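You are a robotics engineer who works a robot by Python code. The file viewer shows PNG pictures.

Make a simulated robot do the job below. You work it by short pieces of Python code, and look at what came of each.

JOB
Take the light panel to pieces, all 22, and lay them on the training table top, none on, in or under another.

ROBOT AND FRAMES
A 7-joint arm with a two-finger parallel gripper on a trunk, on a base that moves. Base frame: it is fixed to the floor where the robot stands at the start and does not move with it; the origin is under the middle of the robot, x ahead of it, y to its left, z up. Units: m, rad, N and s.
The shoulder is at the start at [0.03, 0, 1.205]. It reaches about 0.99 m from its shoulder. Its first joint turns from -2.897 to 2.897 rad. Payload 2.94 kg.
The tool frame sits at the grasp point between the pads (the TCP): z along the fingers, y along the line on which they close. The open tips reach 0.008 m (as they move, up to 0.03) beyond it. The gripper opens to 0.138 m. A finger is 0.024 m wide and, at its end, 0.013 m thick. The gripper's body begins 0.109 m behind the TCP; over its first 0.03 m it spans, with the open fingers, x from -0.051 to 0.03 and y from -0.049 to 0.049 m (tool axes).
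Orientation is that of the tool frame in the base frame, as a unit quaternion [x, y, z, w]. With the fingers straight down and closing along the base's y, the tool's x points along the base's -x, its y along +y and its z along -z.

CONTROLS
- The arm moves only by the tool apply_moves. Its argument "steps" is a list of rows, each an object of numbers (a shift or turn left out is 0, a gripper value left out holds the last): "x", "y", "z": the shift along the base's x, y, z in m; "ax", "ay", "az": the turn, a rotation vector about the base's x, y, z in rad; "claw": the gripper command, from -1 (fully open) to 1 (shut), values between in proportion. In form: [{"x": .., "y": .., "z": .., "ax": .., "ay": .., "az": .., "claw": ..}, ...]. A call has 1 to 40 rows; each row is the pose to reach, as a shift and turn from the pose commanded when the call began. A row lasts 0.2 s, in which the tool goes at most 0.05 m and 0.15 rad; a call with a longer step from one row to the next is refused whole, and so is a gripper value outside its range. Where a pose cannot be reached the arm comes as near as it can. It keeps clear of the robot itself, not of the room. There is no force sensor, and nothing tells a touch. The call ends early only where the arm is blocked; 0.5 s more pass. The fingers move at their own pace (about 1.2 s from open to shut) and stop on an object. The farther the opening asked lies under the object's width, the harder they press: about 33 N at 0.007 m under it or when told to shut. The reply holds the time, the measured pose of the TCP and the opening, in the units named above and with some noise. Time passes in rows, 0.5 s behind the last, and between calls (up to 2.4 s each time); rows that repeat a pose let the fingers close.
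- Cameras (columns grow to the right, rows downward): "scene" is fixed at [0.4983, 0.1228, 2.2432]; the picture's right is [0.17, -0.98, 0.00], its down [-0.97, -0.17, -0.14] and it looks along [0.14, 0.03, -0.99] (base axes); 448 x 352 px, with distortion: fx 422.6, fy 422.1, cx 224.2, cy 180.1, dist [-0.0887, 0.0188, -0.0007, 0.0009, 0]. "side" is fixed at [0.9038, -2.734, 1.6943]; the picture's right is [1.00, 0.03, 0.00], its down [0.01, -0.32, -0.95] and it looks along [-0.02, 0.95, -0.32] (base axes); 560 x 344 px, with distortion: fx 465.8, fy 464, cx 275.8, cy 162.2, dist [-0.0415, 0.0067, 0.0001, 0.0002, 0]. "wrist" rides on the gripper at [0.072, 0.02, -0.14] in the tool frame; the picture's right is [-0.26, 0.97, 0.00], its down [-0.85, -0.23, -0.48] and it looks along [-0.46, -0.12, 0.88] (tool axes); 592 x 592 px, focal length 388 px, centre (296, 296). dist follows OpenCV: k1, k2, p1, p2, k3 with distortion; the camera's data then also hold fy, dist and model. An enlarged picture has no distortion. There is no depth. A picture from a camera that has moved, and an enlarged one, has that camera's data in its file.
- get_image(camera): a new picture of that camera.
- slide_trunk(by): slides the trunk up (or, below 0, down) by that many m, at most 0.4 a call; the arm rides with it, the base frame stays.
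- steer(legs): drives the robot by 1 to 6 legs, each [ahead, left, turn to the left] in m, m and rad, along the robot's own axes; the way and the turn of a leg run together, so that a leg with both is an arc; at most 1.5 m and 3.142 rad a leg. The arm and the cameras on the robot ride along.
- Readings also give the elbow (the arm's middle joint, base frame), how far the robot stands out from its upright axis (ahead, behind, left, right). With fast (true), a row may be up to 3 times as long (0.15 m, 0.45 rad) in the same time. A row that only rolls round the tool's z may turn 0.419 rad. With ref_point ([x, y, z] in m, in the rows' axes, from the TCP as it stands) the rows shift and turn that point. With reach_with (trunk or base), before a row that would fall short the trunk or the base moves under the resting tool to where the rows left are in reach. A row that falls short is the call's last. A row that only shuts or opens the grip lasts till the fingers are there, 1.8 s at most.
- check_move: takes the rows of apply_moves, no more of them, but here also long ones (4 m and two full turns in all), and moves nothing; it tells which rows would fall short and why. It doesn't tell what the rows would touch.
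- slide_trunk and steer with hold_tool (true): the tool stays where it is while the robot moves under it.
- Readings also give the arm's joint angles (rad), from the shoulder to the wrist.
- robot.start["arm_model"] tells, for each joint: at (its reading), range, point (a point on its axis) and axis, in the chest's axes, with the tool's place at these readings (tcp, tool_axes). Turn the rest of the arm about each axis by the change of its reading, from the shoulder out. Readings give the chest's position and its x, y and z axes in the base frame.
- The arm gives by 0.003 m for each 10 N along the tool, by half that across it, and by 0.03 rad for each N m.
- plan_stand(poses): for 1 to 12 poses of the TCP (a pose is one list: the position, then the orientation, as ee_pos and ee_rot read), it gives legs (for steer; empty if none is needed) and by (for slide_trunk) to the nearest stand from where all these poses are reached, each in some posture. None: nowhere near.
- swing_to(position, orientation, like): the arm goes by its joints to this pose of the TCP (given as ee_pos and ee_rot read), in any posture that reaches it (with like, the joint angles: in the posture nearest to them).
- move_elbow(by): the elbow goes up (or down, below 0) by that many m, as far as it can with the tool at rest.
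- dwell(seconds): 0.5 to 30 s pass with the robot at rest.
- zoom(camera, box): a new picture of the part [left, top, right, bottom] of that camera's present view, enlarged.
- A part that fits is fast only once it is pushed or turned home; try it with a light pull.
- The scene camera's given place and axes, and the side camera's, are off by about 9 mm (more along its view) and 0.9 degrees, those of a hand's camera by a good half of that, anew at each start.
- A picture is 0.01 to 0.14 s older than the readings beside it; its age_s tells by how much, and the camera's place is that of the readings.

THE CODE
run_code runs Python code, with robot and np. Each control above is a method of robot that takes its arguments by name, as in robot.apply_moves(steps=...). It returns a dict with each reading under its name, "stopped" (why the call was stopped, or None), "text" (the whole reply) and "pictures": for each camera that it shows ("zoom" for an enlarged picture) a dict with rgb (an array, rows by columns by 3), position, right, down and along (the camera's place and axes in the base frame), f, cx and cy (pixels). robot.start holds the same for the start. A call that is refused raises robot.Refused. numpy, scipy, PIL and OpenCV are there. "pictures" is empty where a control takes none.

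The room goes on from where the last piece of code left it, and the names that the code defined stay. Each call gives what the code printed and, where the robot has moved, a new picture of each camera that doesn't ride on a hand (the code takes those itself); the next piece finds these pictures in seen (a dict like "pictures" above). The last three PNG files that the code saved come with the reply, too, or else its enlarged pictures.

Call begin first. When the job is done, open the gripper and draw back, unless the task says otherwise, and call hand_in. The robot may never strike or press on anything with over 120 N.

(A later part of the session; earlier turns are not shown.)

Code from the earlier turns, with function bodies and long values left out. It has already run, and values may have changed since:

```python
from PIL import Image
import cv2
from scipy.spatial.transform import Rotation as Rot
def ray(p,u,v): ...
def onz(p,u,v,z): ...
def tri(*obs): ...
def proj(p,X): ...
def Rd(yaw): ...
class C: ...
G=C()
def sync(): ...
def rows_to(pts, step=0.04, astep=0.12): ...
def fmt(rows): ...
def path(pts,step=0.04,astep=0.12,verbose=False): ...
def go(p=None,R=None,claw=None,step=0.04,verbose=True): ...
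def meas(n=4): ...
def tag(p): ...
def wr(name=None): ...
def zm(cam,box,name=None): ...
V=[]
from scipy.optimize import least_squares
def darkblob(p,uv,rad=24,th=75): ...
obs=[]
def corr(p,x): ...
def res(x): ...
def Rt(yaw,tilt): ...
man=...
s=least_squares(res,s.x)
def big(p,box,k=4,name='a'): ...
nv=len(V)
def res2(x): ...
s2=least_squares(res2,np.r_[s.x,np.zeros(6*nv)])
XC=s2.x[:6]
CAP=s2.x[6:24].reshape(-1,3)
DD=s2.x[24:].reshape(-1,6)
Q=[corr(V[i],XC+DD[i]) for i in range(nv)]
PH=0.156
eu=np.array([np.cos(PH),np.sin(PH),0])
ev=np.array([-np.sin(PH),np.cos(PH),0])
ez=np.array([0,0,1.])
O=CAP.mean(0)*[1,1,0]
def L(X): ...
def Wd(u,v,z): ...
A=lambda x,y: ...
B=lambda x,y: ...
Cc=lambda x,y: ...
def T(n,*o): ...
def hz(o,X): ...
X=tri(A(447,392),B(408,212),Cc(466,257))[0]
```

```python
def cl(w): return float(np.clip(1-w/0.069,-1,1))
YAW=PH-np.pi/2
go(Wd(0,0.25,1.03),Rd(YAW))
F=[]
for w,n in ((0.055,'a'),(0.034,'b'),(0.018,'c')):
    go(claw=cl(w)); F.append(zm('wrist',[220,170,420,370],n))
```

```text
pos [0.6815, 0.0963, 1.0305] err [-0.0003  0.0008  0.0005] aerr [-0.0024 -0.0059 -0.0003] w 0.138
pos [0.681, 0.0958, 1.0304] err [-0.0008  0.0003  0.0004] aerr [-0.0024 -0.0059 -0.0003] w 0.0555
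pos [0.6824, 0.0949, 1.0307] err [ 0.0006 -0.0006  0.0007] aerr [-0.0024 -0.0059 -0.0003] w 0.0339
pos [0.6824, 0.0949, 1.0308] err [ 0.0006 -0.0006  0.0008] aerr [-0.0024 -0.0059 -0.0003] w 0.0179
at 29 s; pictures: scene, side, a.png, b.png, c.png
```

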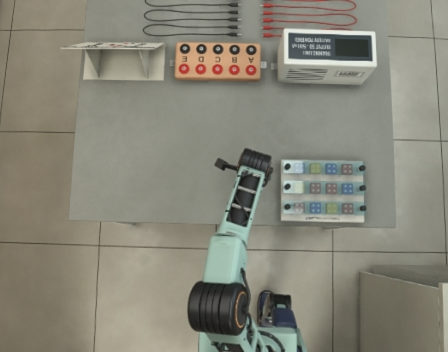

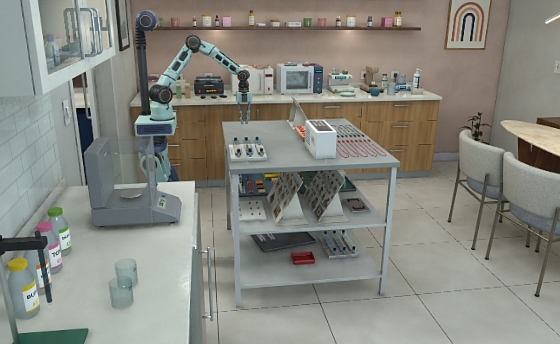

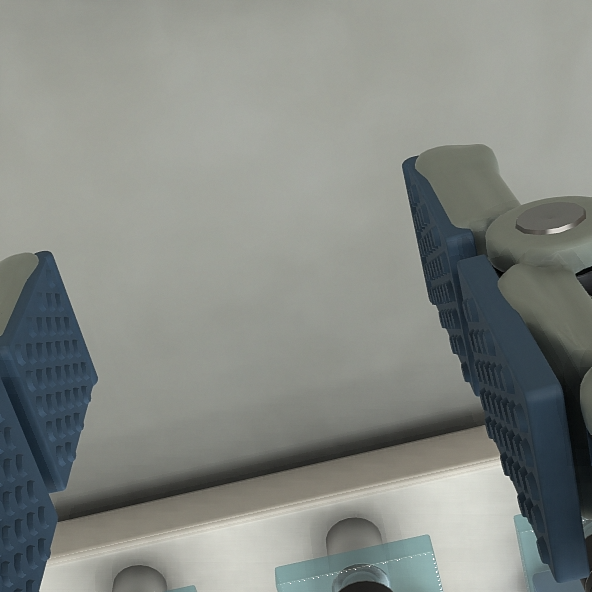

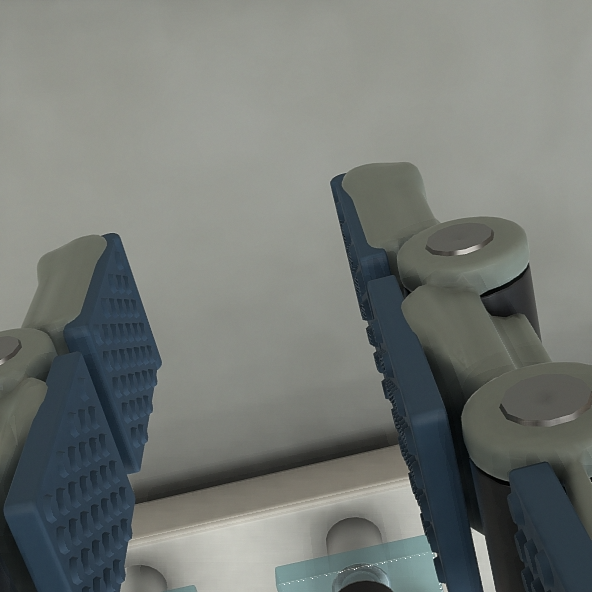

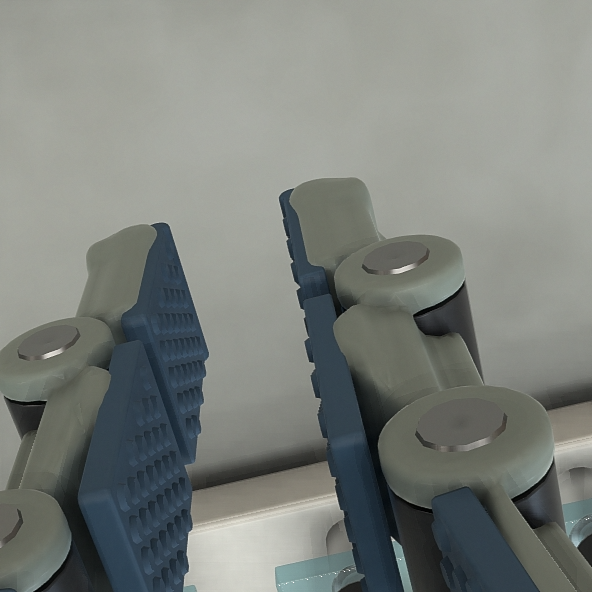

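```python
def tool_ray(p,u,v):
    q=corr(p,XC); o,d=ray(q,u,v); R=Rot.from_quat(p['ee_rot']).as_matrix(); return R.T@(o-p['ee_pos']),R.T@d
def onx(p,u,v,x=0.012):
    o,d=tool_ray(p,u,v); return o+d*(x-o[0])/d[0]
def ony(p,u,v,y):
    o,d=tool_ray(p,u,v); return o+d*(y-o[1])/d[1]
for p,l,r_,lf in zip(F,[(50,250),(119,233),(168,222)],[(402,160),(330,177),(279,193)],[(98,379),(162,364),(209,353)]):
    print(p['w'],onx(p,*l),onx(p,*r_),'far',onx(p,*lf,-0.012),'| by y',ony(p,*l,-p['w']/2),ony(p,*lf,-p['w']/2))
p=F[1]
print('outer tip',onx(p,418,164),'knuckle',onx(p,528,245),onx(p,460,238),'pad end',onx(p,75,335))
print('open',onx(V[1],140,297),onx(V[1],469,214))
```

```text
0.0555 [ 0.012  -0.0258  0.0242] [0.012  0.0294 0.0238] far [-0.012  -0.026   0.0251] | by y [ 0.0095 -0.0277  0.0313] [-0.0151 -0.0277  0.0314]
0.0339 [ 0.012  -0.0165  0.0273] [0.012  0.0173 0.0279] far [-0.012  -0.0167  0.0275] | by y [ 0.0111 -0.0169  0.0297] [-0.0126 -0.0169  0.0287]
0.0179 [ 0.012  -0.0084  0.0262] [0.012  0.0092 0.0264] far [-0.012  -0.0086  0.0272] | by y [ 0.0108 -0.0089  0.0297] [-0.0131 -0.0089  0.0294]
outer tip [0.012  0.0303 0.0237] knuckle [ 0.012   0.0382 -0.0133] [ 0.012   0.0313 -0.0065] pad end [ 0.012  -0.0193 -0.007 ]
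open [ 0.012  -0.0702  0.0059] [0.012  0.0689 0.006 ]
at 29 s; pictures: none, as the robot has not moved
```

```python
RG=Rd(YAW)
cp=lambda j,z: np.array([CAP[j][0],CAP[j][1],z])
path([(cp(0,1.02),RG,cl(0.04)),(cp(0,0.985),RG,cl(0.04),0.02)],verbose=True)
p=wr('a'); z=zm('wrist',[240,170,400,330],'b')
c,a_=darkblob(p,proj(corr(p,XC),CAP[0]),th=85); print(c,proj(corr(p,XC),CAP[0]),onz(corr(p,XC),*c,0.9405)-CAP[0])
```

```text
pos [0.6398, -0.0434, 0.9847] err [ 0.0014  0.     -0.0003] aerr [-0.0024 -0.0059 -0.0003] w 0.0405
[300.0701 251.0467] [298.5536 250.9116] [ 0.0008 -0.0001  0.    ]
at 31 s; pictures: scene, side, a.png, b.png
```

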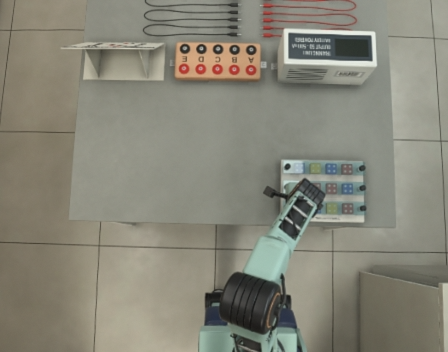

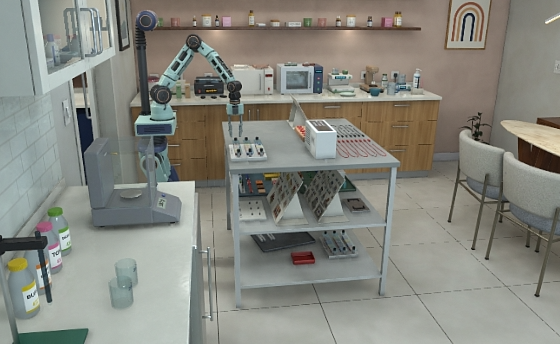

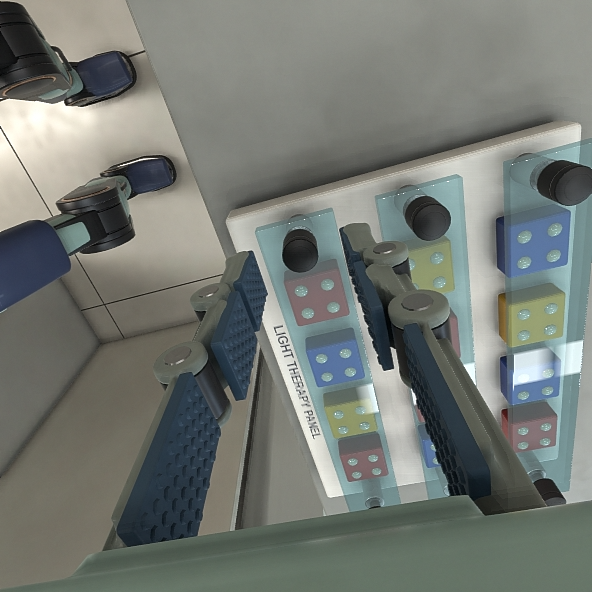

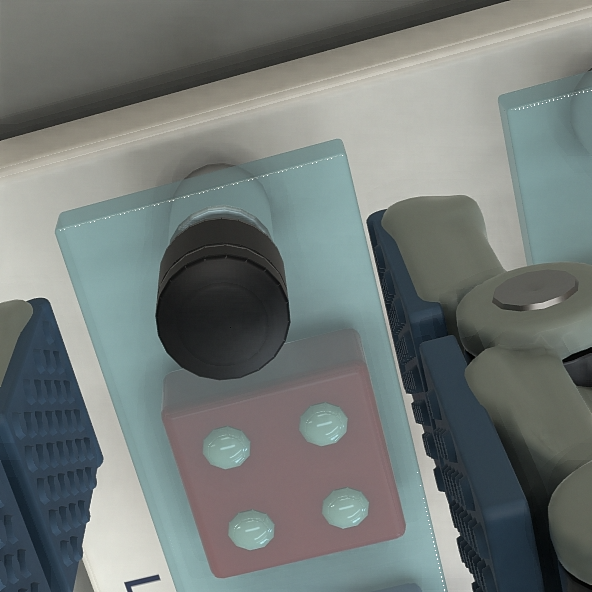

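```python
ZC=0.9655
go(cp(0,ZC),step=0.01)
go(claw=cl(0.022)); go(claw=cl(0.012))
z1=zm('wrist',[200,140,400,340],'a')
go(cp(0,ZC+0.003),step=0.001)
z2=zm('wrist',[200,140,400,340],'b')
```

```text
pos [0.6379, -0.0431, 0.9657] err [-0.0005  0.0003  0.0002] aerr [-0.0011 -0.0043 -0.0003] w 0.0405
pos [0.6379, -0.0431, 0.9658] err [-0.0005  0.0003  0.0003] aerr [-0.0011 -0.0043 -0.0003] w 0.0225
pos [0.638, -0.0431, 0.9657] err [-0.0004  0.0003  0.0002] aerr [-0.0011 -0.0043 -0.0003] w 0.0182
pos [0.6388, -0.0426, 0.9684] err [ 0.0004  0.0008 -0.0001] aerr [-0.0011 -0.0043 -0.0003] w 0.0182
at 34 s; pictures: scene, side, a.png, b.png
```

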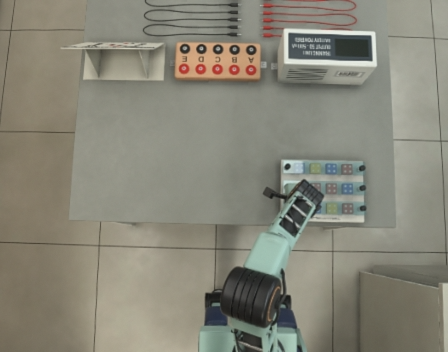

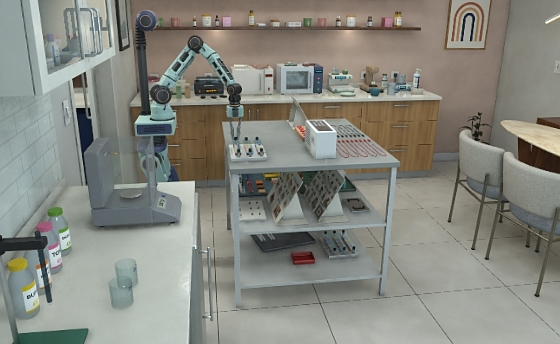

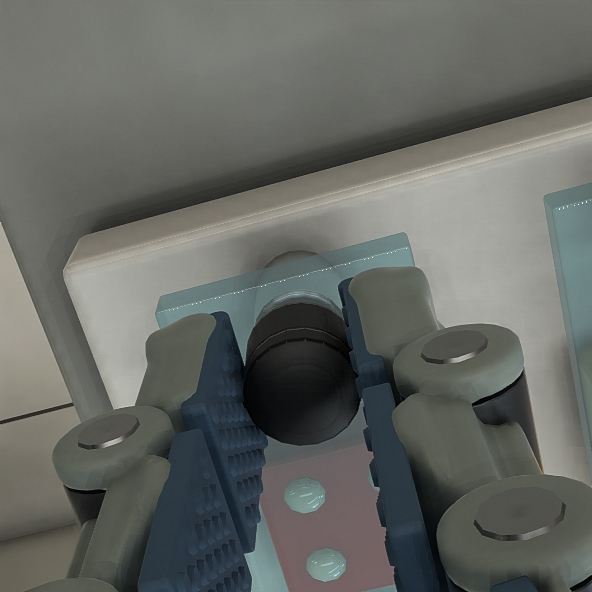

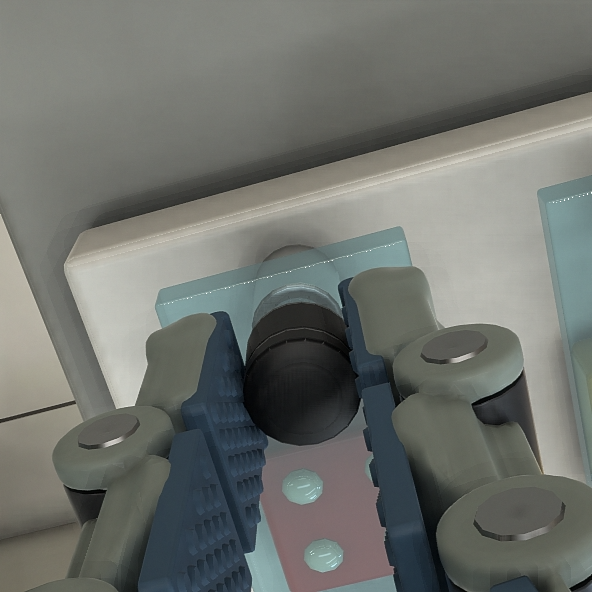

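```python
go(cp(0,ZC+0.015),step=0.003)
z2=zm('wrist',[200,140,400,340],'a')
go(cp(0,ZC+0.05),step=0.007)
z2=zm('wrist',[200,140,400,340],'b')
uv=proj(seen['side'],cp(0,0.97)); zm('side',[uv[0]-30,uv[1]-20,uv[0]+30,uv[1]+25],'c')
```

```text
pos [0.6385, -0.0444, 0.9807] err [ 0.0001 -0.001   0.0002] aerr [-0.0011 -0.0043 -0.0003] w 0.0182
pos [0.6391, -0.0442, 1.0154] err [ 0.0007 -0.0008 -0.0001] aerr [-0.0011 -0.0043 -0.0003] w 0.0182
at 37 s; pictures: scene, side, a.png, b.png, c.png
```

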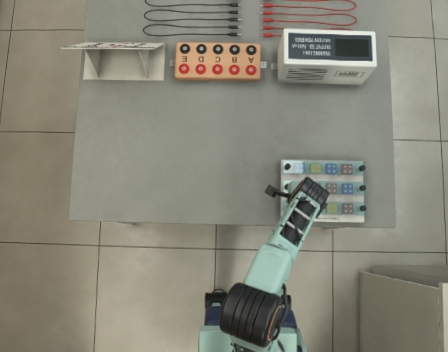

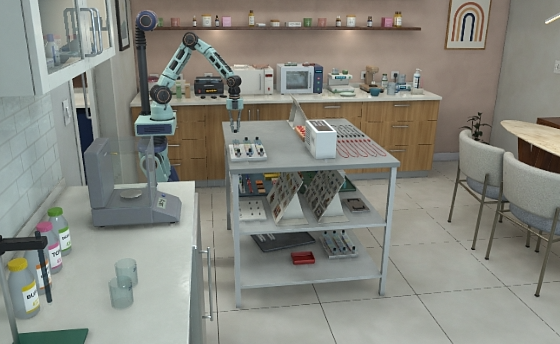

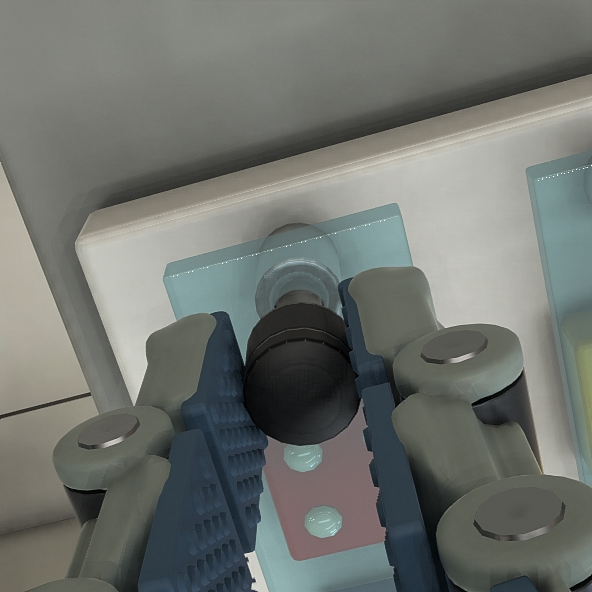

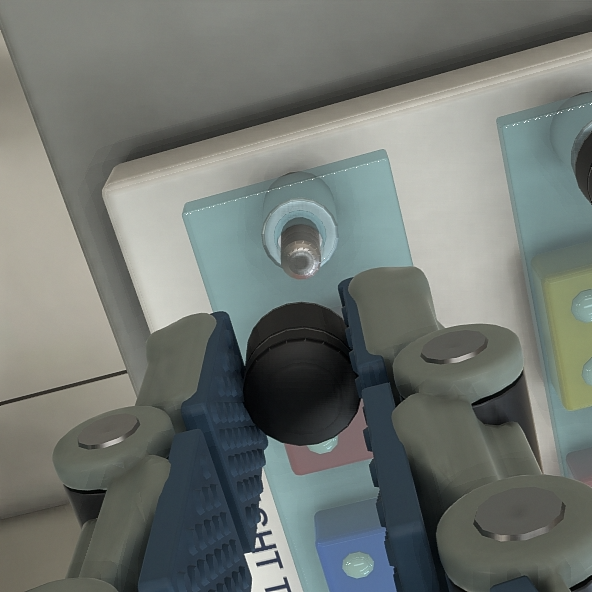

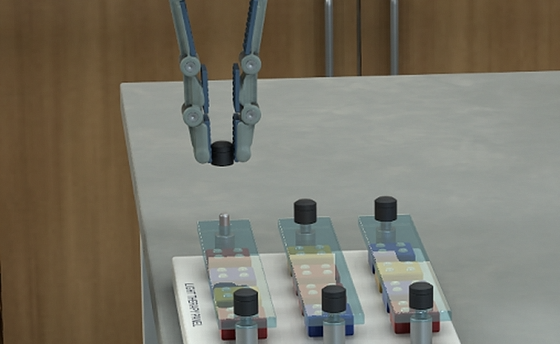

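```python
CP=[(0.15,0.40-0.05*i) for i in range(6)]
for u,v in [CP[0],CP[5],(0.07,0.57),(-0.07,0.57),(0.07,-0.08),(0.065,-0.12)]:
    print(u,v,robot.check_move(steps=fmt([(Wd(u,v,1.02),RG,None),(Wd(u,v,0.905),RG,None)]))['text'])
```

```text
0.15 0.4 every row is in reach
0.15 0.15000000000000002 every row is in reach
0.07 0.57 every row is in reach
-0.07 0.57 every row is in reach
0.07 -0.08 every row is in reach
0.065 -0.12 every row is in reach
at 37 s; pictures: scene, side
```

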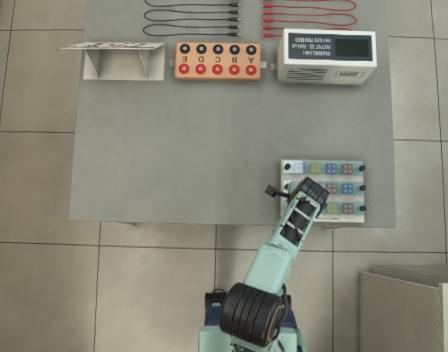

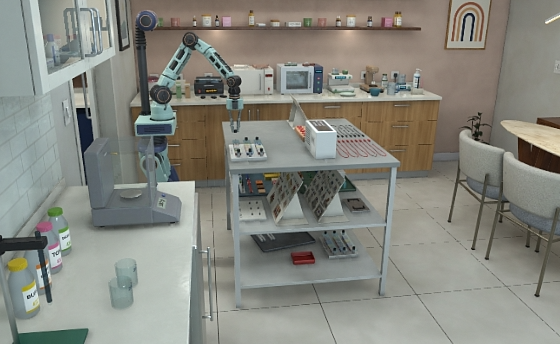

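```python
u,v=CP[0]
path([(Wd(u,v,1.0),RG,None),(Wd(u,v,0.93),RG,None,0.025)],verbose=True); print(G.last['joint angles'],G.last['chest position'])
ims=[]
for zt in (0.887,0.885,0.883,0.881):
    print(zt,end=' '); go(Wd(u,v,zt+0.032),step=0.005)
    ims.append(zm('wrist',[260,205,340,285])['rgb'])
Image.fromarray(np.vstack([np.hstack(ims[:2]),np.hstack(ims[2:])])).save('a.png')
uv=proj(seen['side'],Wd(u,v,0.89)); zm('side',[uv[0]-45,uv[1]-30,uv[0]+45,uv[1]+25],'c')
```

```text
pos [0.8078, 0.2638, 0.9296] err [ 0.0012 -0.0032 -0.0004] aerr [-0.0011 -0.0043 -0.0003] w 0.0182
[-0.51, 1.194, -0.559, 0.895, 0.562, 1.173, 1.616] [0.1689, -0.0236, 1.2049]
0.887 pos [0.808, 0.2661, 0.9187] err [ 0.0014 -0.0009 -0.0003] aerr [-0.0011 -0.0043 -0.0003] w 0.0182
0.885 pos [0.8061, 0.2664, 0.9171] err [-0.0005 -0.0006  0.0001] aerr [-0.0011 -0.0043 -0.0003] w 0.0182
0.883 pos [0.8064, 0.2665, 0.9143] err [-0.0002 -0.0005 -0.0007] aerr [ 0.0002 -0.0028 -0.0003] w 0.0182
0.881 pos [0.8063, 0.2652, 0.9132] err [-0.0003 -0.0018  0.0002] aerr [-0.0011 -0.0043 -0.0003] w 0.0182
at 42 s; pictures: scene, side, a.png, c.png
```

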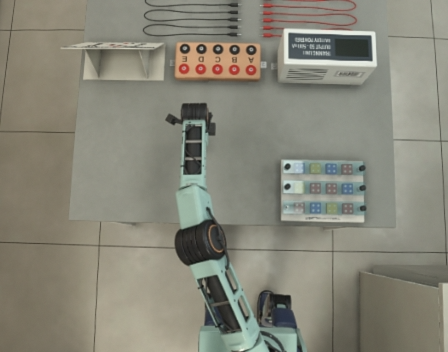

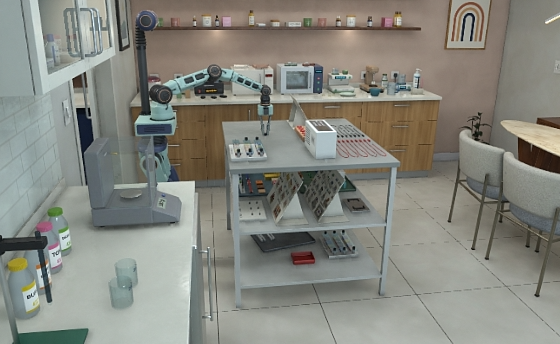

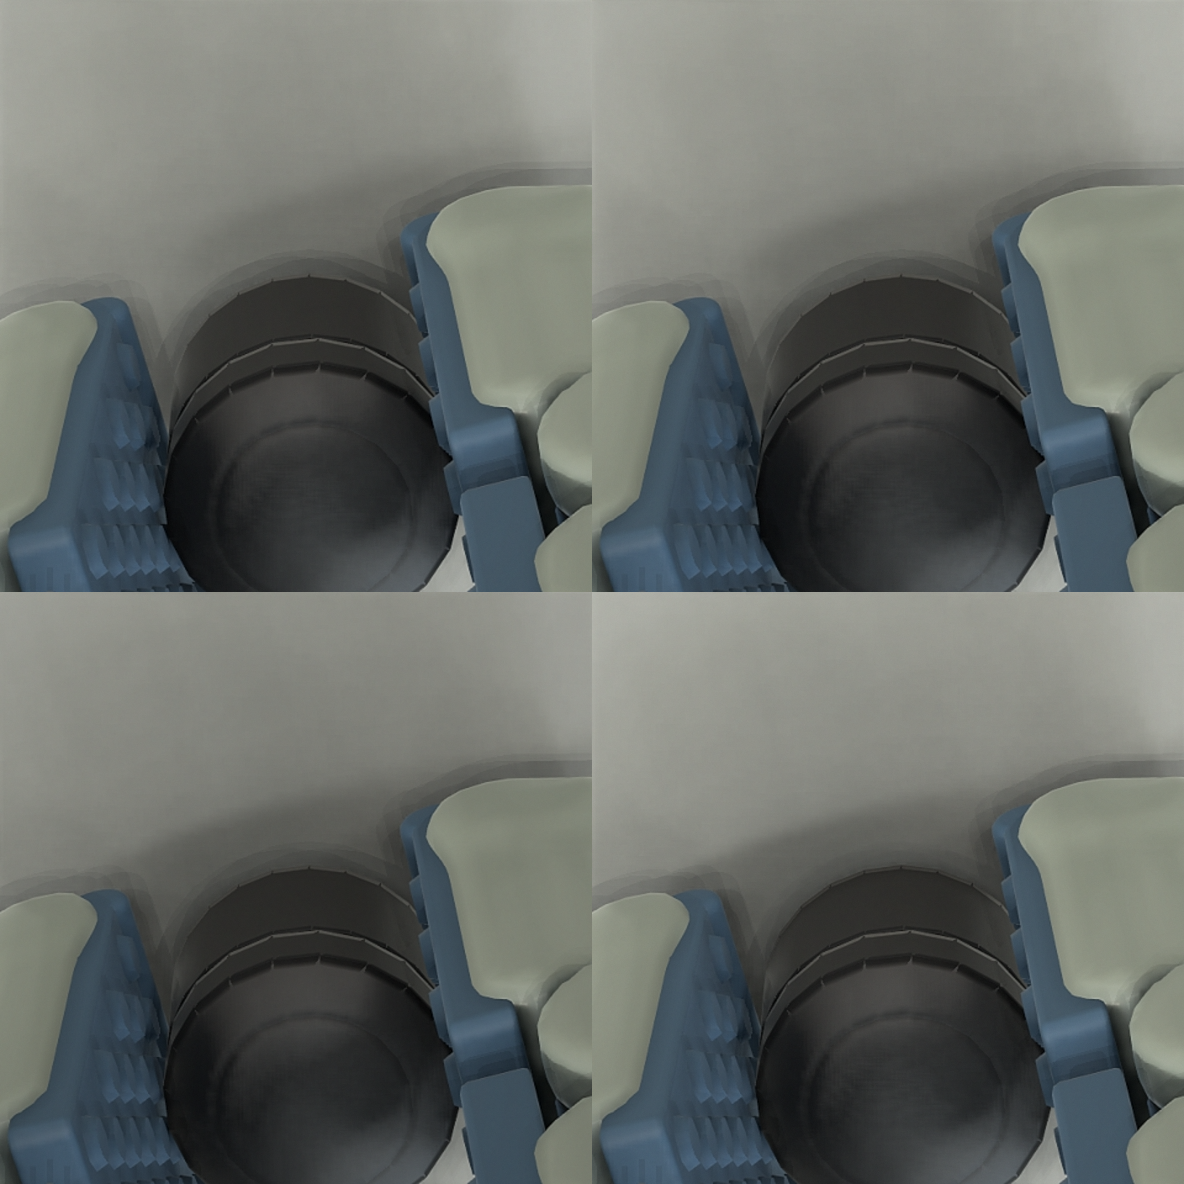

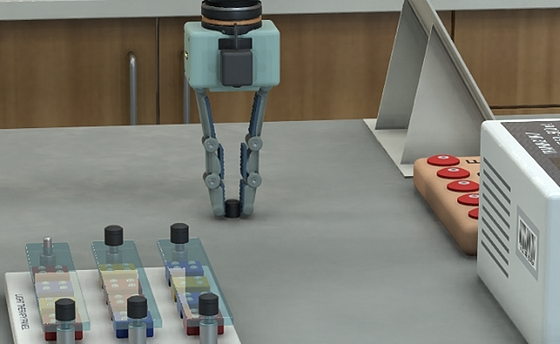

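```python
ref=ims[-1]; ims=[]
def shift(a,b,box):
    x0,y0,x1,y1=box
    ga=cv2.cvtColor(a,cv2.COLOR_RGB2GRAY)[y0:y1,x0:x1].astype(np.float32); gb=cv2.cvtColor(b,cv2.COLOR_RGB2GRAY)[y0:y1,x0:x1].astype(np.float32)
    Wm=np.eye(2,3,dtype=np.float32); cc,Wm=cv2.findTransformECC(ga,gb,Wm,cv2.MOTION_TRANSLATION); return Wm[:,2]
for zt in (0.880,0.879,0.878,0.877):
    print(zt,end=' '); r=go(Wd(u,v,zt+0.032),step=0.005)
    ims.append(zm('wrist',[260,205,340,285])['rgb']); print(shift(ref,ims[-1],(220,260,400,450)), r['joint angles'])
    if r['ee_pos'][2]-G.p[2]>0.0015: break
while len(ims)<4: ims.append(ims[-1])
Image.fromarray(np.vstack([np.hstack(ims[:2]),np.hstack(ims[2:])])).save('a.png')
```

```text
0.88 pos [0.8063, 0.2664, 0.9124] err [-0.0003 -0.0006  0.0004] aerr [-0.0011 -0.0043 -0.0003] w 0.0182
[ 0.0442 -0.0954] [-0.508, 1.222, -0.55, 0.894, 0.567, 1.147, 1.618]
0.879 pos [0.8063, 0.2664, 0.9124] err [-0.0003 -0.0006  0.0014] aerr [-0.0011 -0.0043 -0.0003] w 0.0182
[ 0.0323 -0.0908] [-0.508, 1.222, -0.55, 0.894, 0.567, 1.147, 1.618]
0.878 pos [0.8063, 0.2664, 0.9124] err [-0.0003 -0.0006  0.0024] aerr [-0.0011 -0.0043 -0.0003] w 0.0182
[ 0.0298 -0.0927] [-0.508, 1.222, -0.55, 0.892, 0.567, 1.147, 1.618]
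at 43 s; pictures: scene, side, a.png
```

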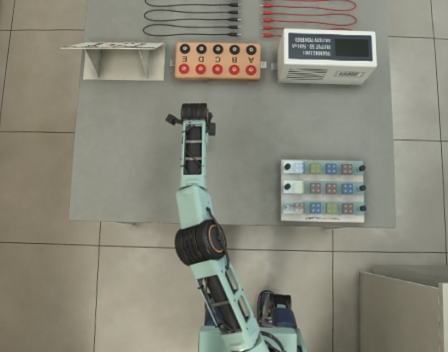

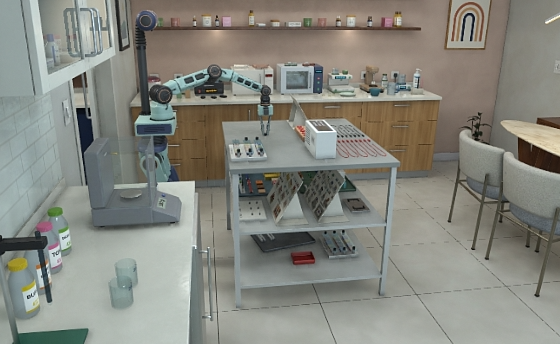

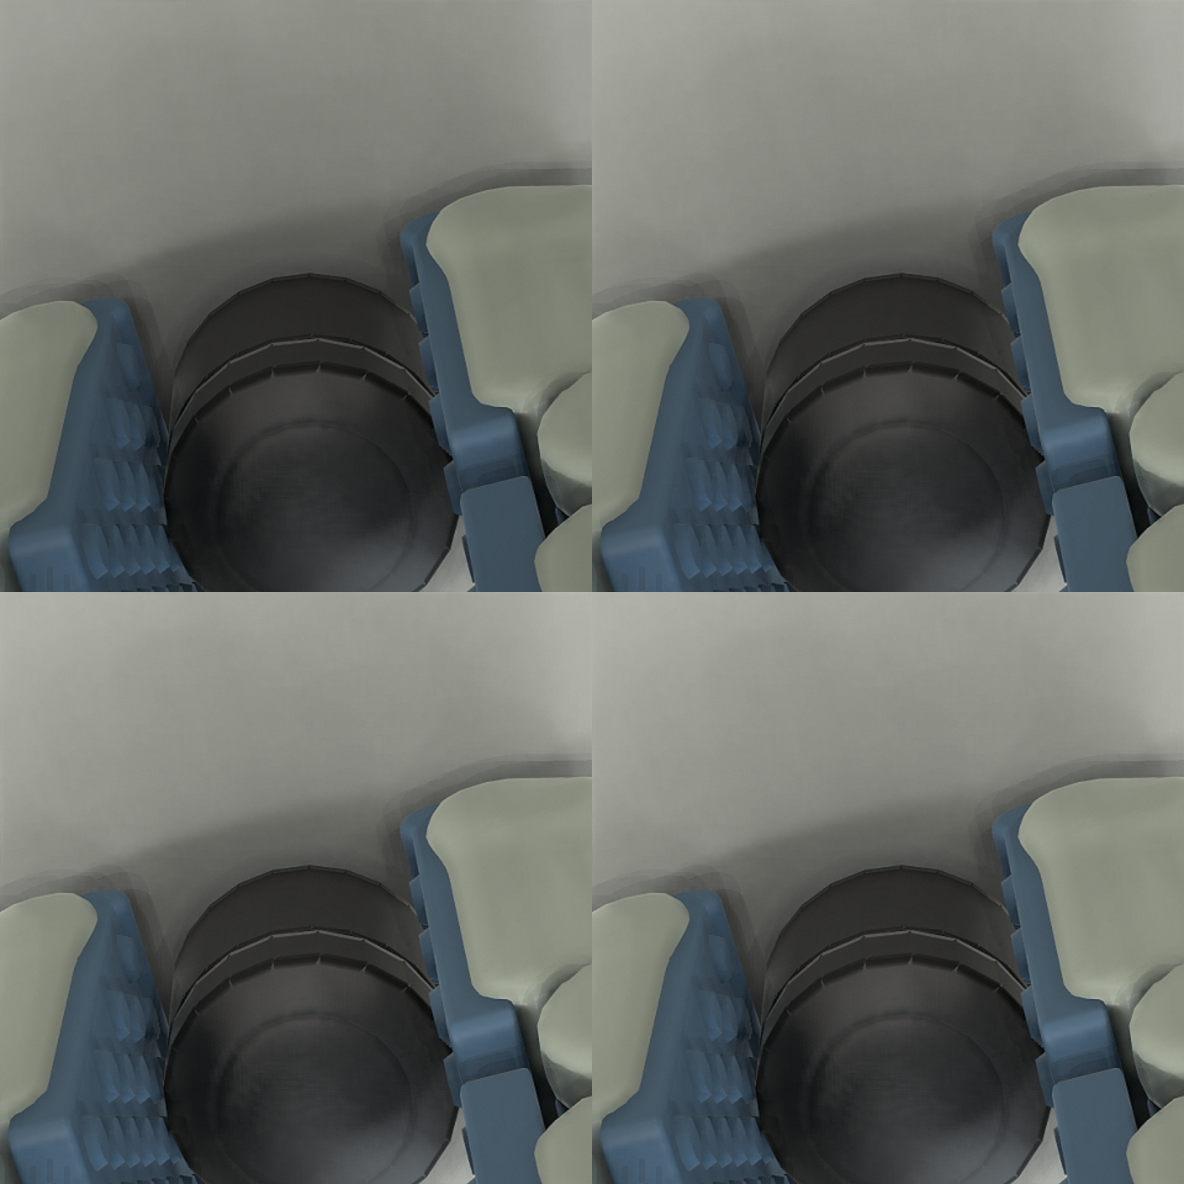

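```python
ZT=0.880
go(Wd(u,v,0.912)); go(claw=cl(0.04)); go(Wd(u,v,0.99),step=0.02); zm('wrist',[200,100,400,300],'a')
def pick_cap(j,name=None):
    path([(cp(j,1.0),RG,cl(0.04)),(cp(j,0.985),RG,cl(0.04),0.015),(None,None,None)],verbose=True)
    p=wr(); q=corr(p,XC); c,a_=darkblob(p,proj(q,CAP[j]),th=85); e=onz(q,*c,0.9402)-CAP[j]; print('cap offset',e,a_)
    assert np.linalg.norm(e)<0.0025
    go(cp(j,ZC),step=0.01,verbose=False)
    go(claw=cl(0.022),verbose=False); r=go(claw=cl(0.012))
    assert 0.016<r['gripper_width']<0.0195
    r=go(cp(j,ZC+0.006),step=0.0015)
    assert r['ee_pos'][2]-G.p[2]>-0.0015
    r=path([(cp(j,ZC+0.018),None,None,0.004),(cp(j,ZC+0.04),None,None,0.011)],verbose=True)
    assert 0.016<r['gripper_width']<0.0195
    return zm('wrist',[180,110,420,350],name)
def put(u,v,z,wopen,zc=1.0,name=None):
    path([(Wd(u,v,zc),RG,None),(Wd(u,v,z+0.012),RG,None,0.025),(None,None,None)])
    go(Wd(u,v,z),step=0.004)
    go(claw=cl(wopen),verbose=False)
    path([(Wd(u,v,z+0.02),None,None,0.01),(Wd(u,v,zc),None,None,0.03)])
    return zm('wrist',[180,80,420,320],name)
pick_cap(1,'b');
```

```text
pos [0.8063, 0.2664, 0.9124] err [-0.0003 -0.0006  0.0004] aerr [-0.0011 -0.0043 -0.0003] w 0.0182
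pos [0.8069, 0.2663, 0.9092] err [ 0.0003 -0.0007 -0.0028] aerr [-0.0011 -0.0043 -0.0003] w 0.0403
pos [0.8068, 0.265, 0.9891] err [ 0.0002 -0.002  -0.0009] aerr [-0.0011 -0.0043 -0.0003] w 0.0403
pos [0.702, -0.0318, 0.9834] err [ 0.      0.0015 -0.0016] aerr [-0.0011 -0.0043 -0.0003] w 0.0403
cap offset [-0.0003 -0.0005 -0.0002] 1292
pos [0.7018, -0.0334, 0.9652] err [-0.0002 -0.0001 -0.0003] aerr [-0.0011 -0.0043 -0.0003] w 0.0182
pos [0.7025, -0.0332, 0.9705] err [ 0.0005  0.0001 -0.001 ] aerr [-0.0011 -0.0043 -0.0003] w 0.0182
pos [0.7014, -0.0338, 1.0046] err [-0.0006 -0.0005 -0.0009] aerr [-0.0011 -0.0043 -0.0003] w 0.0182
at 52 s; pictures: scene, side, a.png, b.png
```

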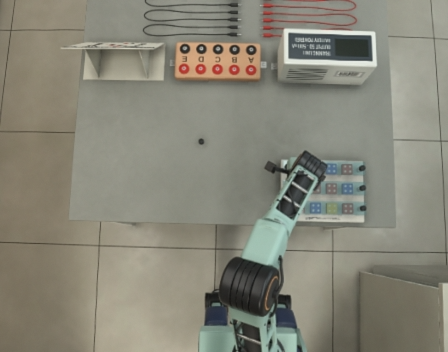

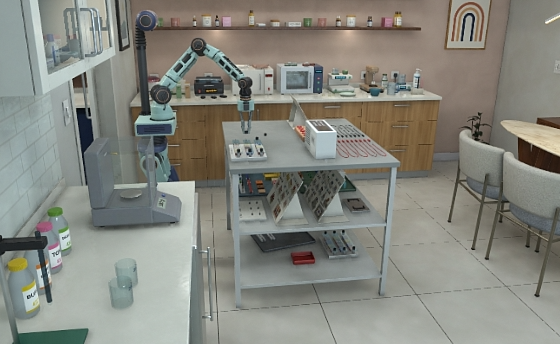

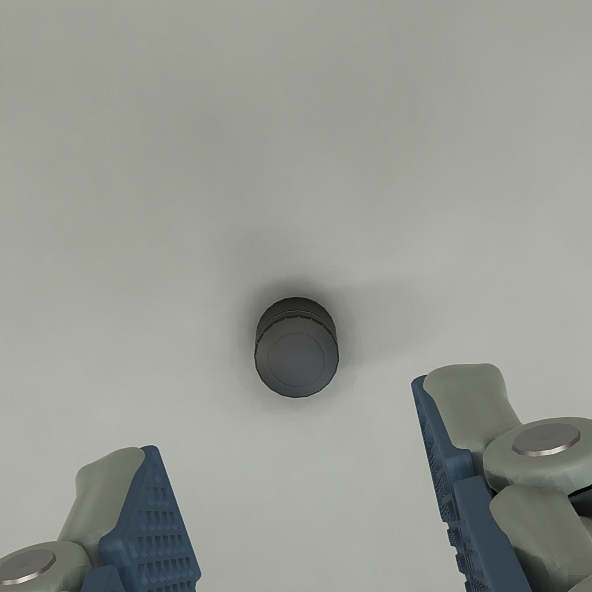

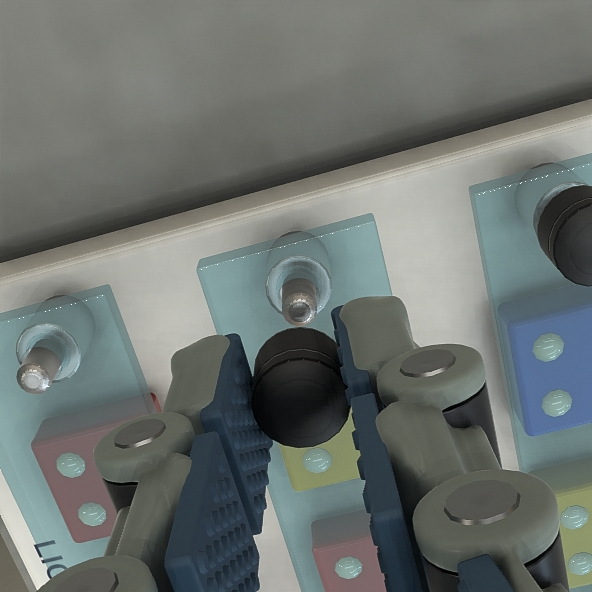

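```python
put(*CP[1],0.9128,0.04,name='a'); pick_cap(2,'b'); put(*CP[2],0.9128,0.04,name='c');
```

```text
pos [0.8145, 0.2186, 0.9133] err [0.0001 0.001  0.0005] aerr [ 0.0002 -0.0028 -0.0003] w 0.0182
pos [0.7638, -0.0249, 0.986] err [-0.0021 -0.0018  0.001 ] aerr [ 0.0002 -0.0028 -0.0003] w 0.0407
cap offset [-0.     -0.0016  0.0004] 1296
pos [0.7654, -0.023, 0.9643] err [-0.0005  0.0001 -0.0012] aerr [-0.0002  0.0028 -0.0003] w 0.0182
pos [0.7656, -0.0234, 0.9709] err [-0.0003 -0.0003 -0.0006] aerr [ 0.      0.     -0.0003] w 0.0182
pos [0.7658, -0.0241, 1.0058] err [-0.0001 -0.001   0.0003] aerr [ 0.0002 -0.0028 -0.0031] w 0.0182
pos [0.8228, 0.1667, 0.9116] err [ 0.0006 -0.0015 -0.0012] aerr [ 0.      0.     -0.0031] w 0.0182
at 70 s; pictures: scene, side, a.png, b.png, c.png
```

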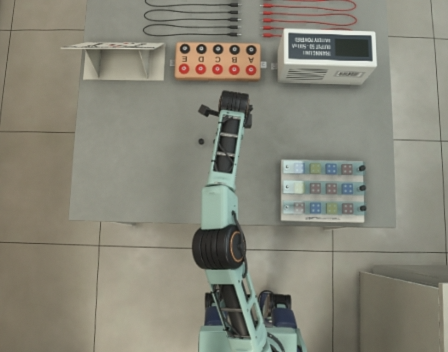

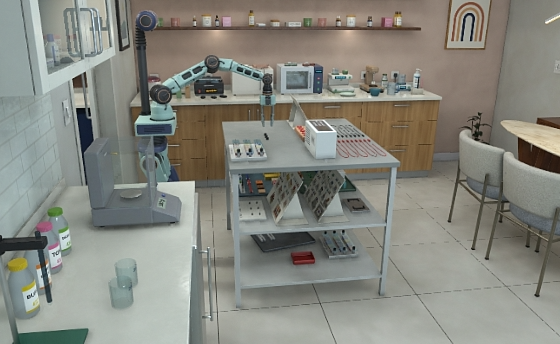

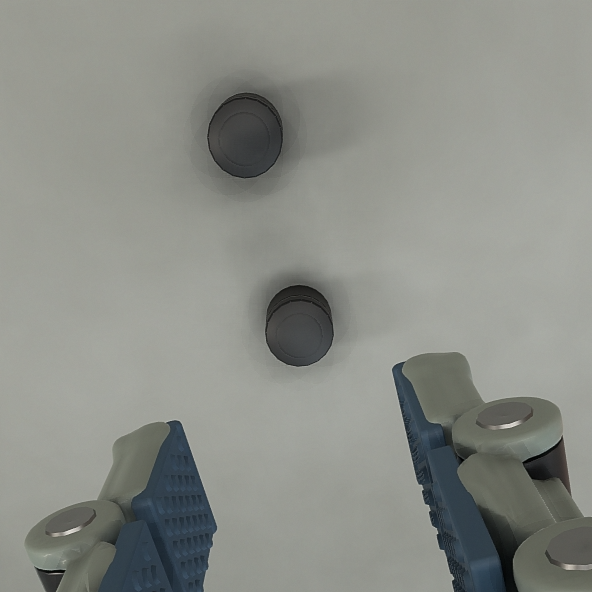

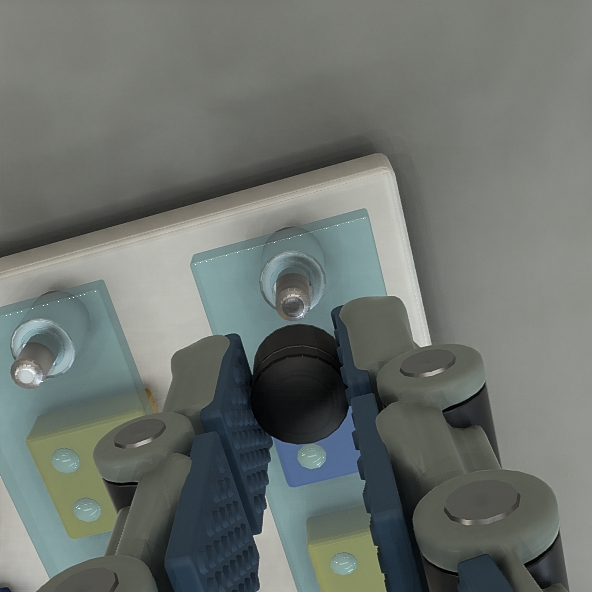

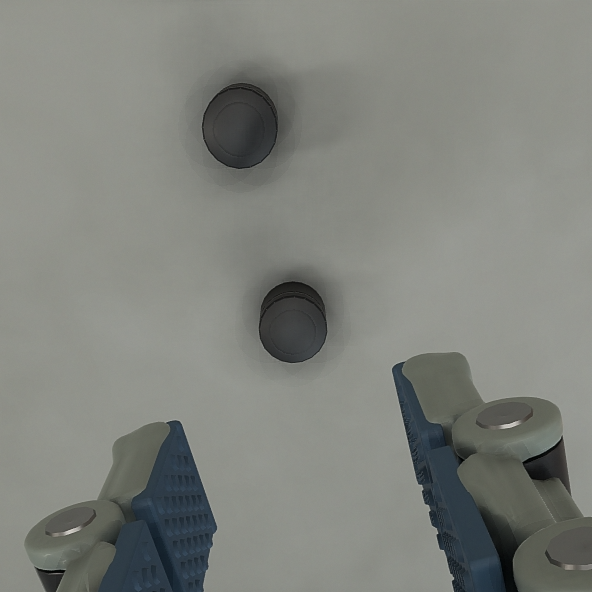

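```python
for j,n in zip((3,4,5),'abc'):
    pick_cap(j,n); put(*CP[j],0.9128,0.04)
```

```text
pos [0.6781, -0.2788, 0.9851] err [0.0025 0.0009 0.0001] aerr [ 0.0013  0.0015 -0.0003] w 0.0404
cap offset [ 0.0017  0.0001 -0.    ] 1275
pos [0.6771, -0.2793, 0.9653] err [ 0.0015  0.0004 -0.0002] aerr [ 0.0002 -0.0028 -0.0003] w 0.0182
pos [0.6766, -0.2806, 0.97] err [ 0.001  -0.0009 -0.0015] aerr [ 0.0017 -0.0041 -0.0003] w 0.0182
Traceback (most recent call last):
  File "code25", line 2, in <module>
    pick_cap(j,n); put(*CP[j],0.9128,0.04)
    ~~~~~~~~^^^^^
  File "code23", line 11, in pick_cap
    assert r['ee_pos'][2]-G.p[2]>-0.0015
           ^^^^^^^^^^^^^^^^^^^^^^^^^^^^^
AssertionError
at 77 s; pictures: scene, side
```

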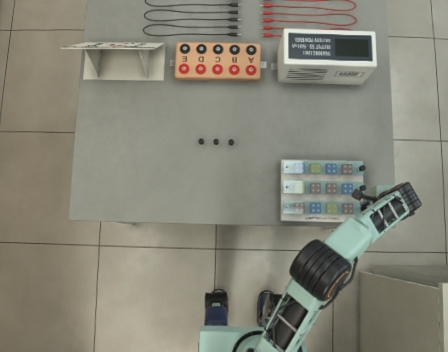

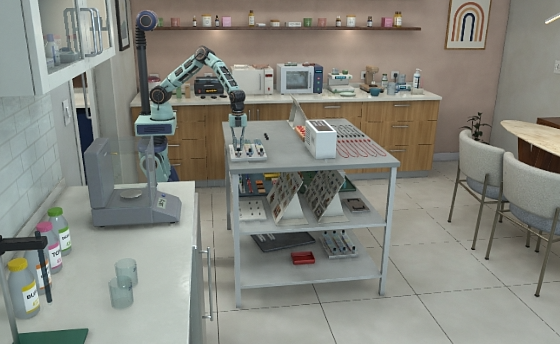

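```python
print(robot.dwell(seconds=0.5)['ee_pos'],G.p)
zm('wrist',[200,140,400,340],'a')
uv=proj(seen['side'],cp(3,0.92)); zm('side',[uv[0]-20,uv[1]-18,uv[0]+40,uv[1]+22],'c');
```

```text
[0.6765, -0.2806, 0.97] [ 0.6756 -0.2797  0.9715]
at 77 s; pictures: scene, side, a.png, c.png
```

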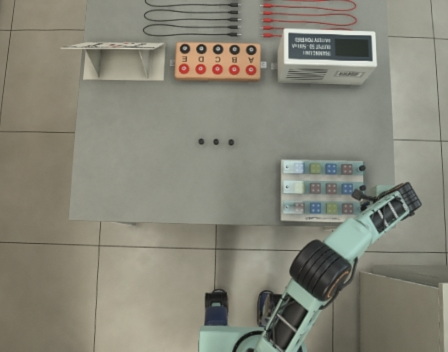

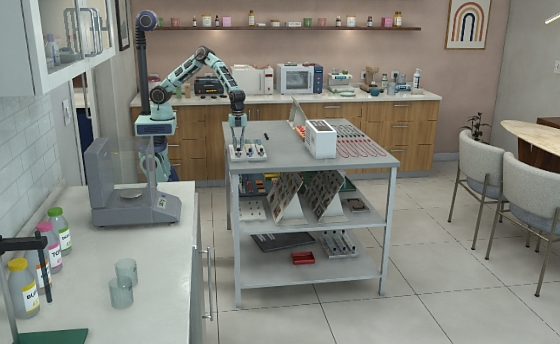

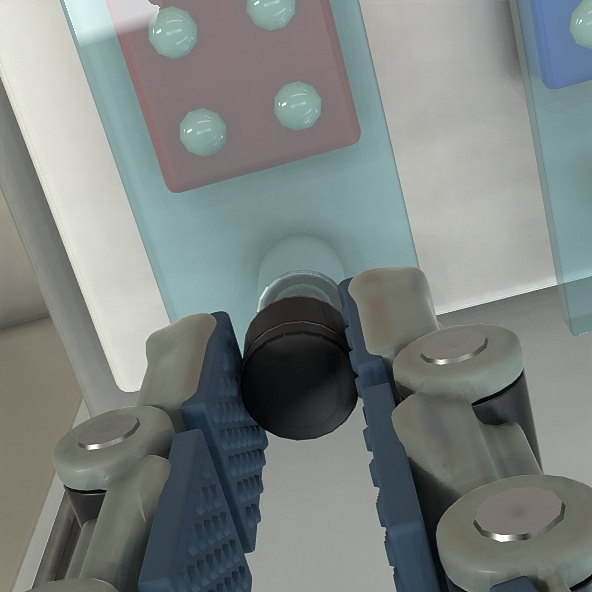

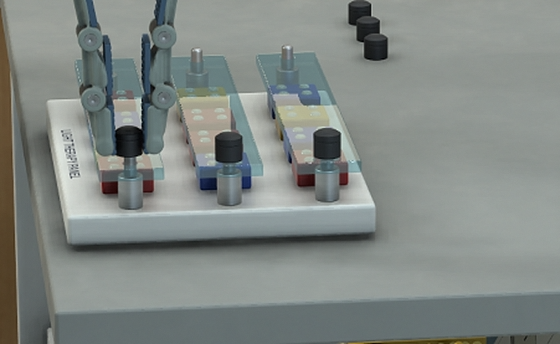

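```python
j=3
r=path([(cp(j,ZC+0.018),None,None,0.003),(cp(j,ZC+0.04),None,None,0.011)],verbose=True)
zm('wrist',[180,110,420,350],'a'); assert 0.016<r['gripper_width']<0.0195
put(*CP[j],0.9128,0.04)
def pick_cap(j,name=None):
    path([(cp(j,1.0),RG,cl(0.04)),(cp(j,0.985),RG,cl(0.04),0.015),(None,None,None)],verbose=True)
    p=wr(); q=corr(p,XC); c,a_=darkblob(p,proj(q,CAP[j]),th=85); e=onz(q,*c,0.9402)-CAP[j]; print('cap offset',e,a_)
    assert np.linalg.norm(e)<0.003
    go(cp(j,ZC),step=0.01,verbose=False)
    go(claw=cl(0.022),verbose=False); r=go(claw=cl(0.012))
    assert 0.016<r['gripper_width']<0.0195
    r=go(cp(j,ZC+0.006),step=0.0015)
    assert r['ee_pos'][2]-G.p[2]>-0.0022
    r=path([(cp(j,ZC+0.018),None,None,0.004),(cp(j,ZC+0.04),None,None,0.011)],verbose=True)
    assert 0.016<r['gripper_width']<0.0195
    return zm('wrist',[180,110,420,350],name)
for j,n in zip((4,5),'bc'):
    pick_cap(j,n); put(*CP[j],0.9128,0.04)
```

```text
pos [0.6758, -0.2805, 1.006] err [ 0.0002 -0.0008  0.0005] aerr [-0.0015  0.0013 -0.0003] w 0.0182
pos [0.8306, 0.1171, 0.9118] err [ 0.0006 -0.0017 -0.001 ] aerr [-0.0015  0.0013 -0.0003] w 0.0182
pos [0.7395, -0.2714, 0.9862] err [ 0.0004 -0.0018  0.0012] aerr [-0.0015  0.0013 -0.0003] w 0.0404
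cap offset [0.0009 0.0005 0.0002] 1290
pos [0.7398, -0.2684, 0.9651] err [ 0.0007  0.0012 -0.0004] aerr [-0.0011 -0.0043 -0.0003] w 0.0179
pos [0.7397, -0.2685, 0.9712] err [ 0.0006  0.0011 -0.0003] aerr [ 0.0017 -0.0041  0.0012] w 0.0179
pos [0.7384, -0.2695, 1.0035] err [-0.0007  0.0001 -0.002 ] aerr [ 0.0002 -0.0028  0.0012] w 0.0179
pos [0.8375, 0.0689, 0.9115] err [-0.0002 -0.0005 -0.0013] aerr [ 0.0002 -0.0028 -0.0003] w 0.0179
pos [0.8037, -0.2622, 0.9847] err [ 0.0009 -0.0026 -0.0003] aerr [ 0.0015 -0.0013 -0.0003] w 0.0402
cap offset [0.0003 0.0005 0.0006] 1289
pos [0.804, -0.2609, 0.9668] err [ 0.0012 -0.0013  0.0013] aerr [-0.0011 -0.0043 -0.0003] w 0.018
pos [0.804, -0.2619, 0.9719] err [ 0.0012 -0.0023  0.0004] aerr [ 0.0002 -0.0028 -0.0003] w 0.018
pos [0.8039, -0.2607, 1.0063] err [ 0.0011 -0.0011  0.0008] aerr [-0.0011 -0.0043 -0.0003] w 0.018
pos [0.8452, 0.0185, 0.9122] err [-0.0003 -0.0015 -0.0006] aerr [ 0.0015 -0.0013  0.0012] w 0.018
at 113 s; pictures: scene, side, a.png, b.png, c.png
```

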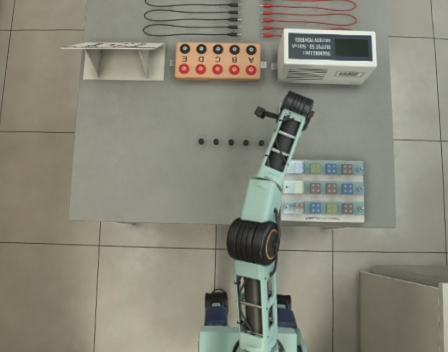

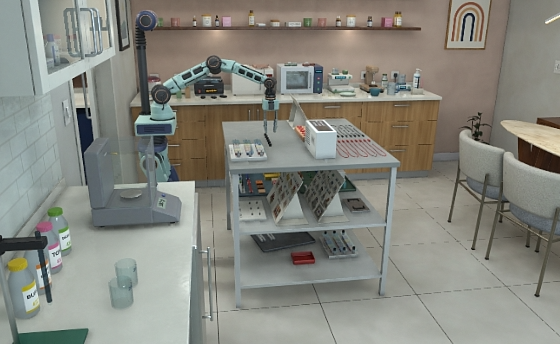

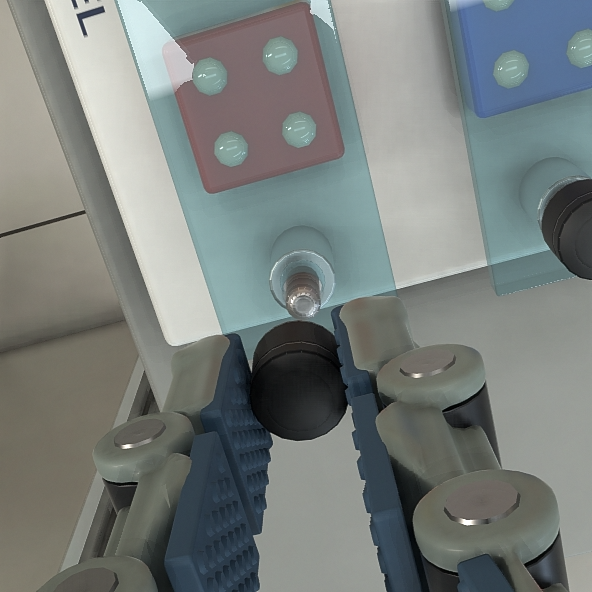

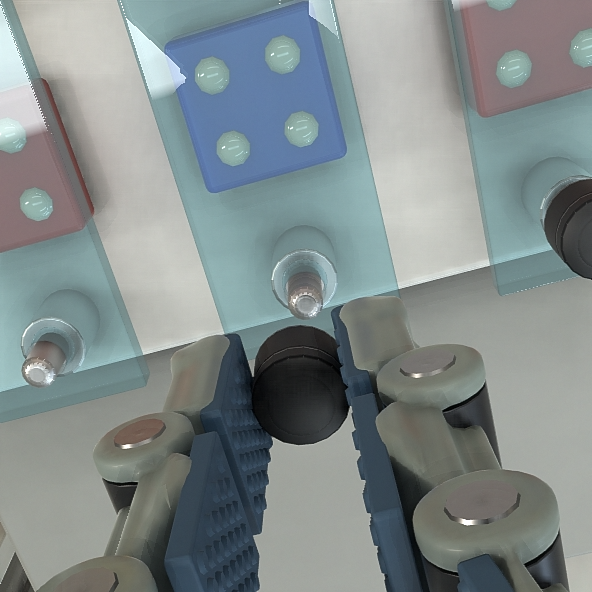

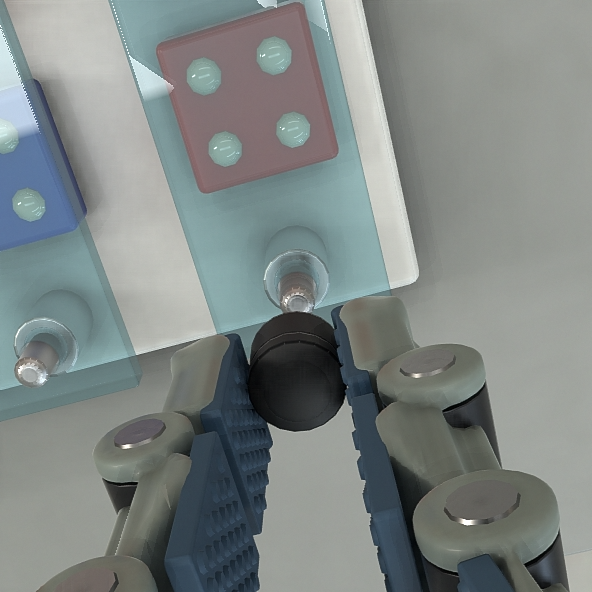

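```python
UR=[-0.0645,0.0,0.0645]
def overlay(p,pts,name,col=(255,0,0)):
    im=p['rgb'].copy(); q=corr(p,XC)
    for X in pts:
        uv=proj(q,X); cv2.drawMarker(im,(int(round(uv[0]-.5)),int(round(uv[1]-.5))),col,cv2.MARKER_CROSS,9,1)
    Image.fromarray(im).save(name+'.png')
def strip_pts(k): return [Wd(UR[k]+s*0.02075,v,0.933) for s in (-1,1) for v in (-0.132,-0.06,-0.02,0.02,0.06,0.132)]
k=2
path([(Wd(UR[k],0,1.0),RG,cl(0.051)),(Wd(UR[k],0,0.972),RG,None,0.015),(None,None,None)],verbose=True)
p=wr(); overlay(p,strip_pts(k),'a'); z=zm('wrist',[200,140,420,360]); overlay(z,strip_pts(k),'b')
```

```text
pos [0.784, -0.1432, 0.9698] err [-0.0003 -0.0018 -0.0022] aerr [ 0.0015 -0.0013  0.0012] w 0.0511
at 115 s; pictures: scene, side, a.png, b.png
```

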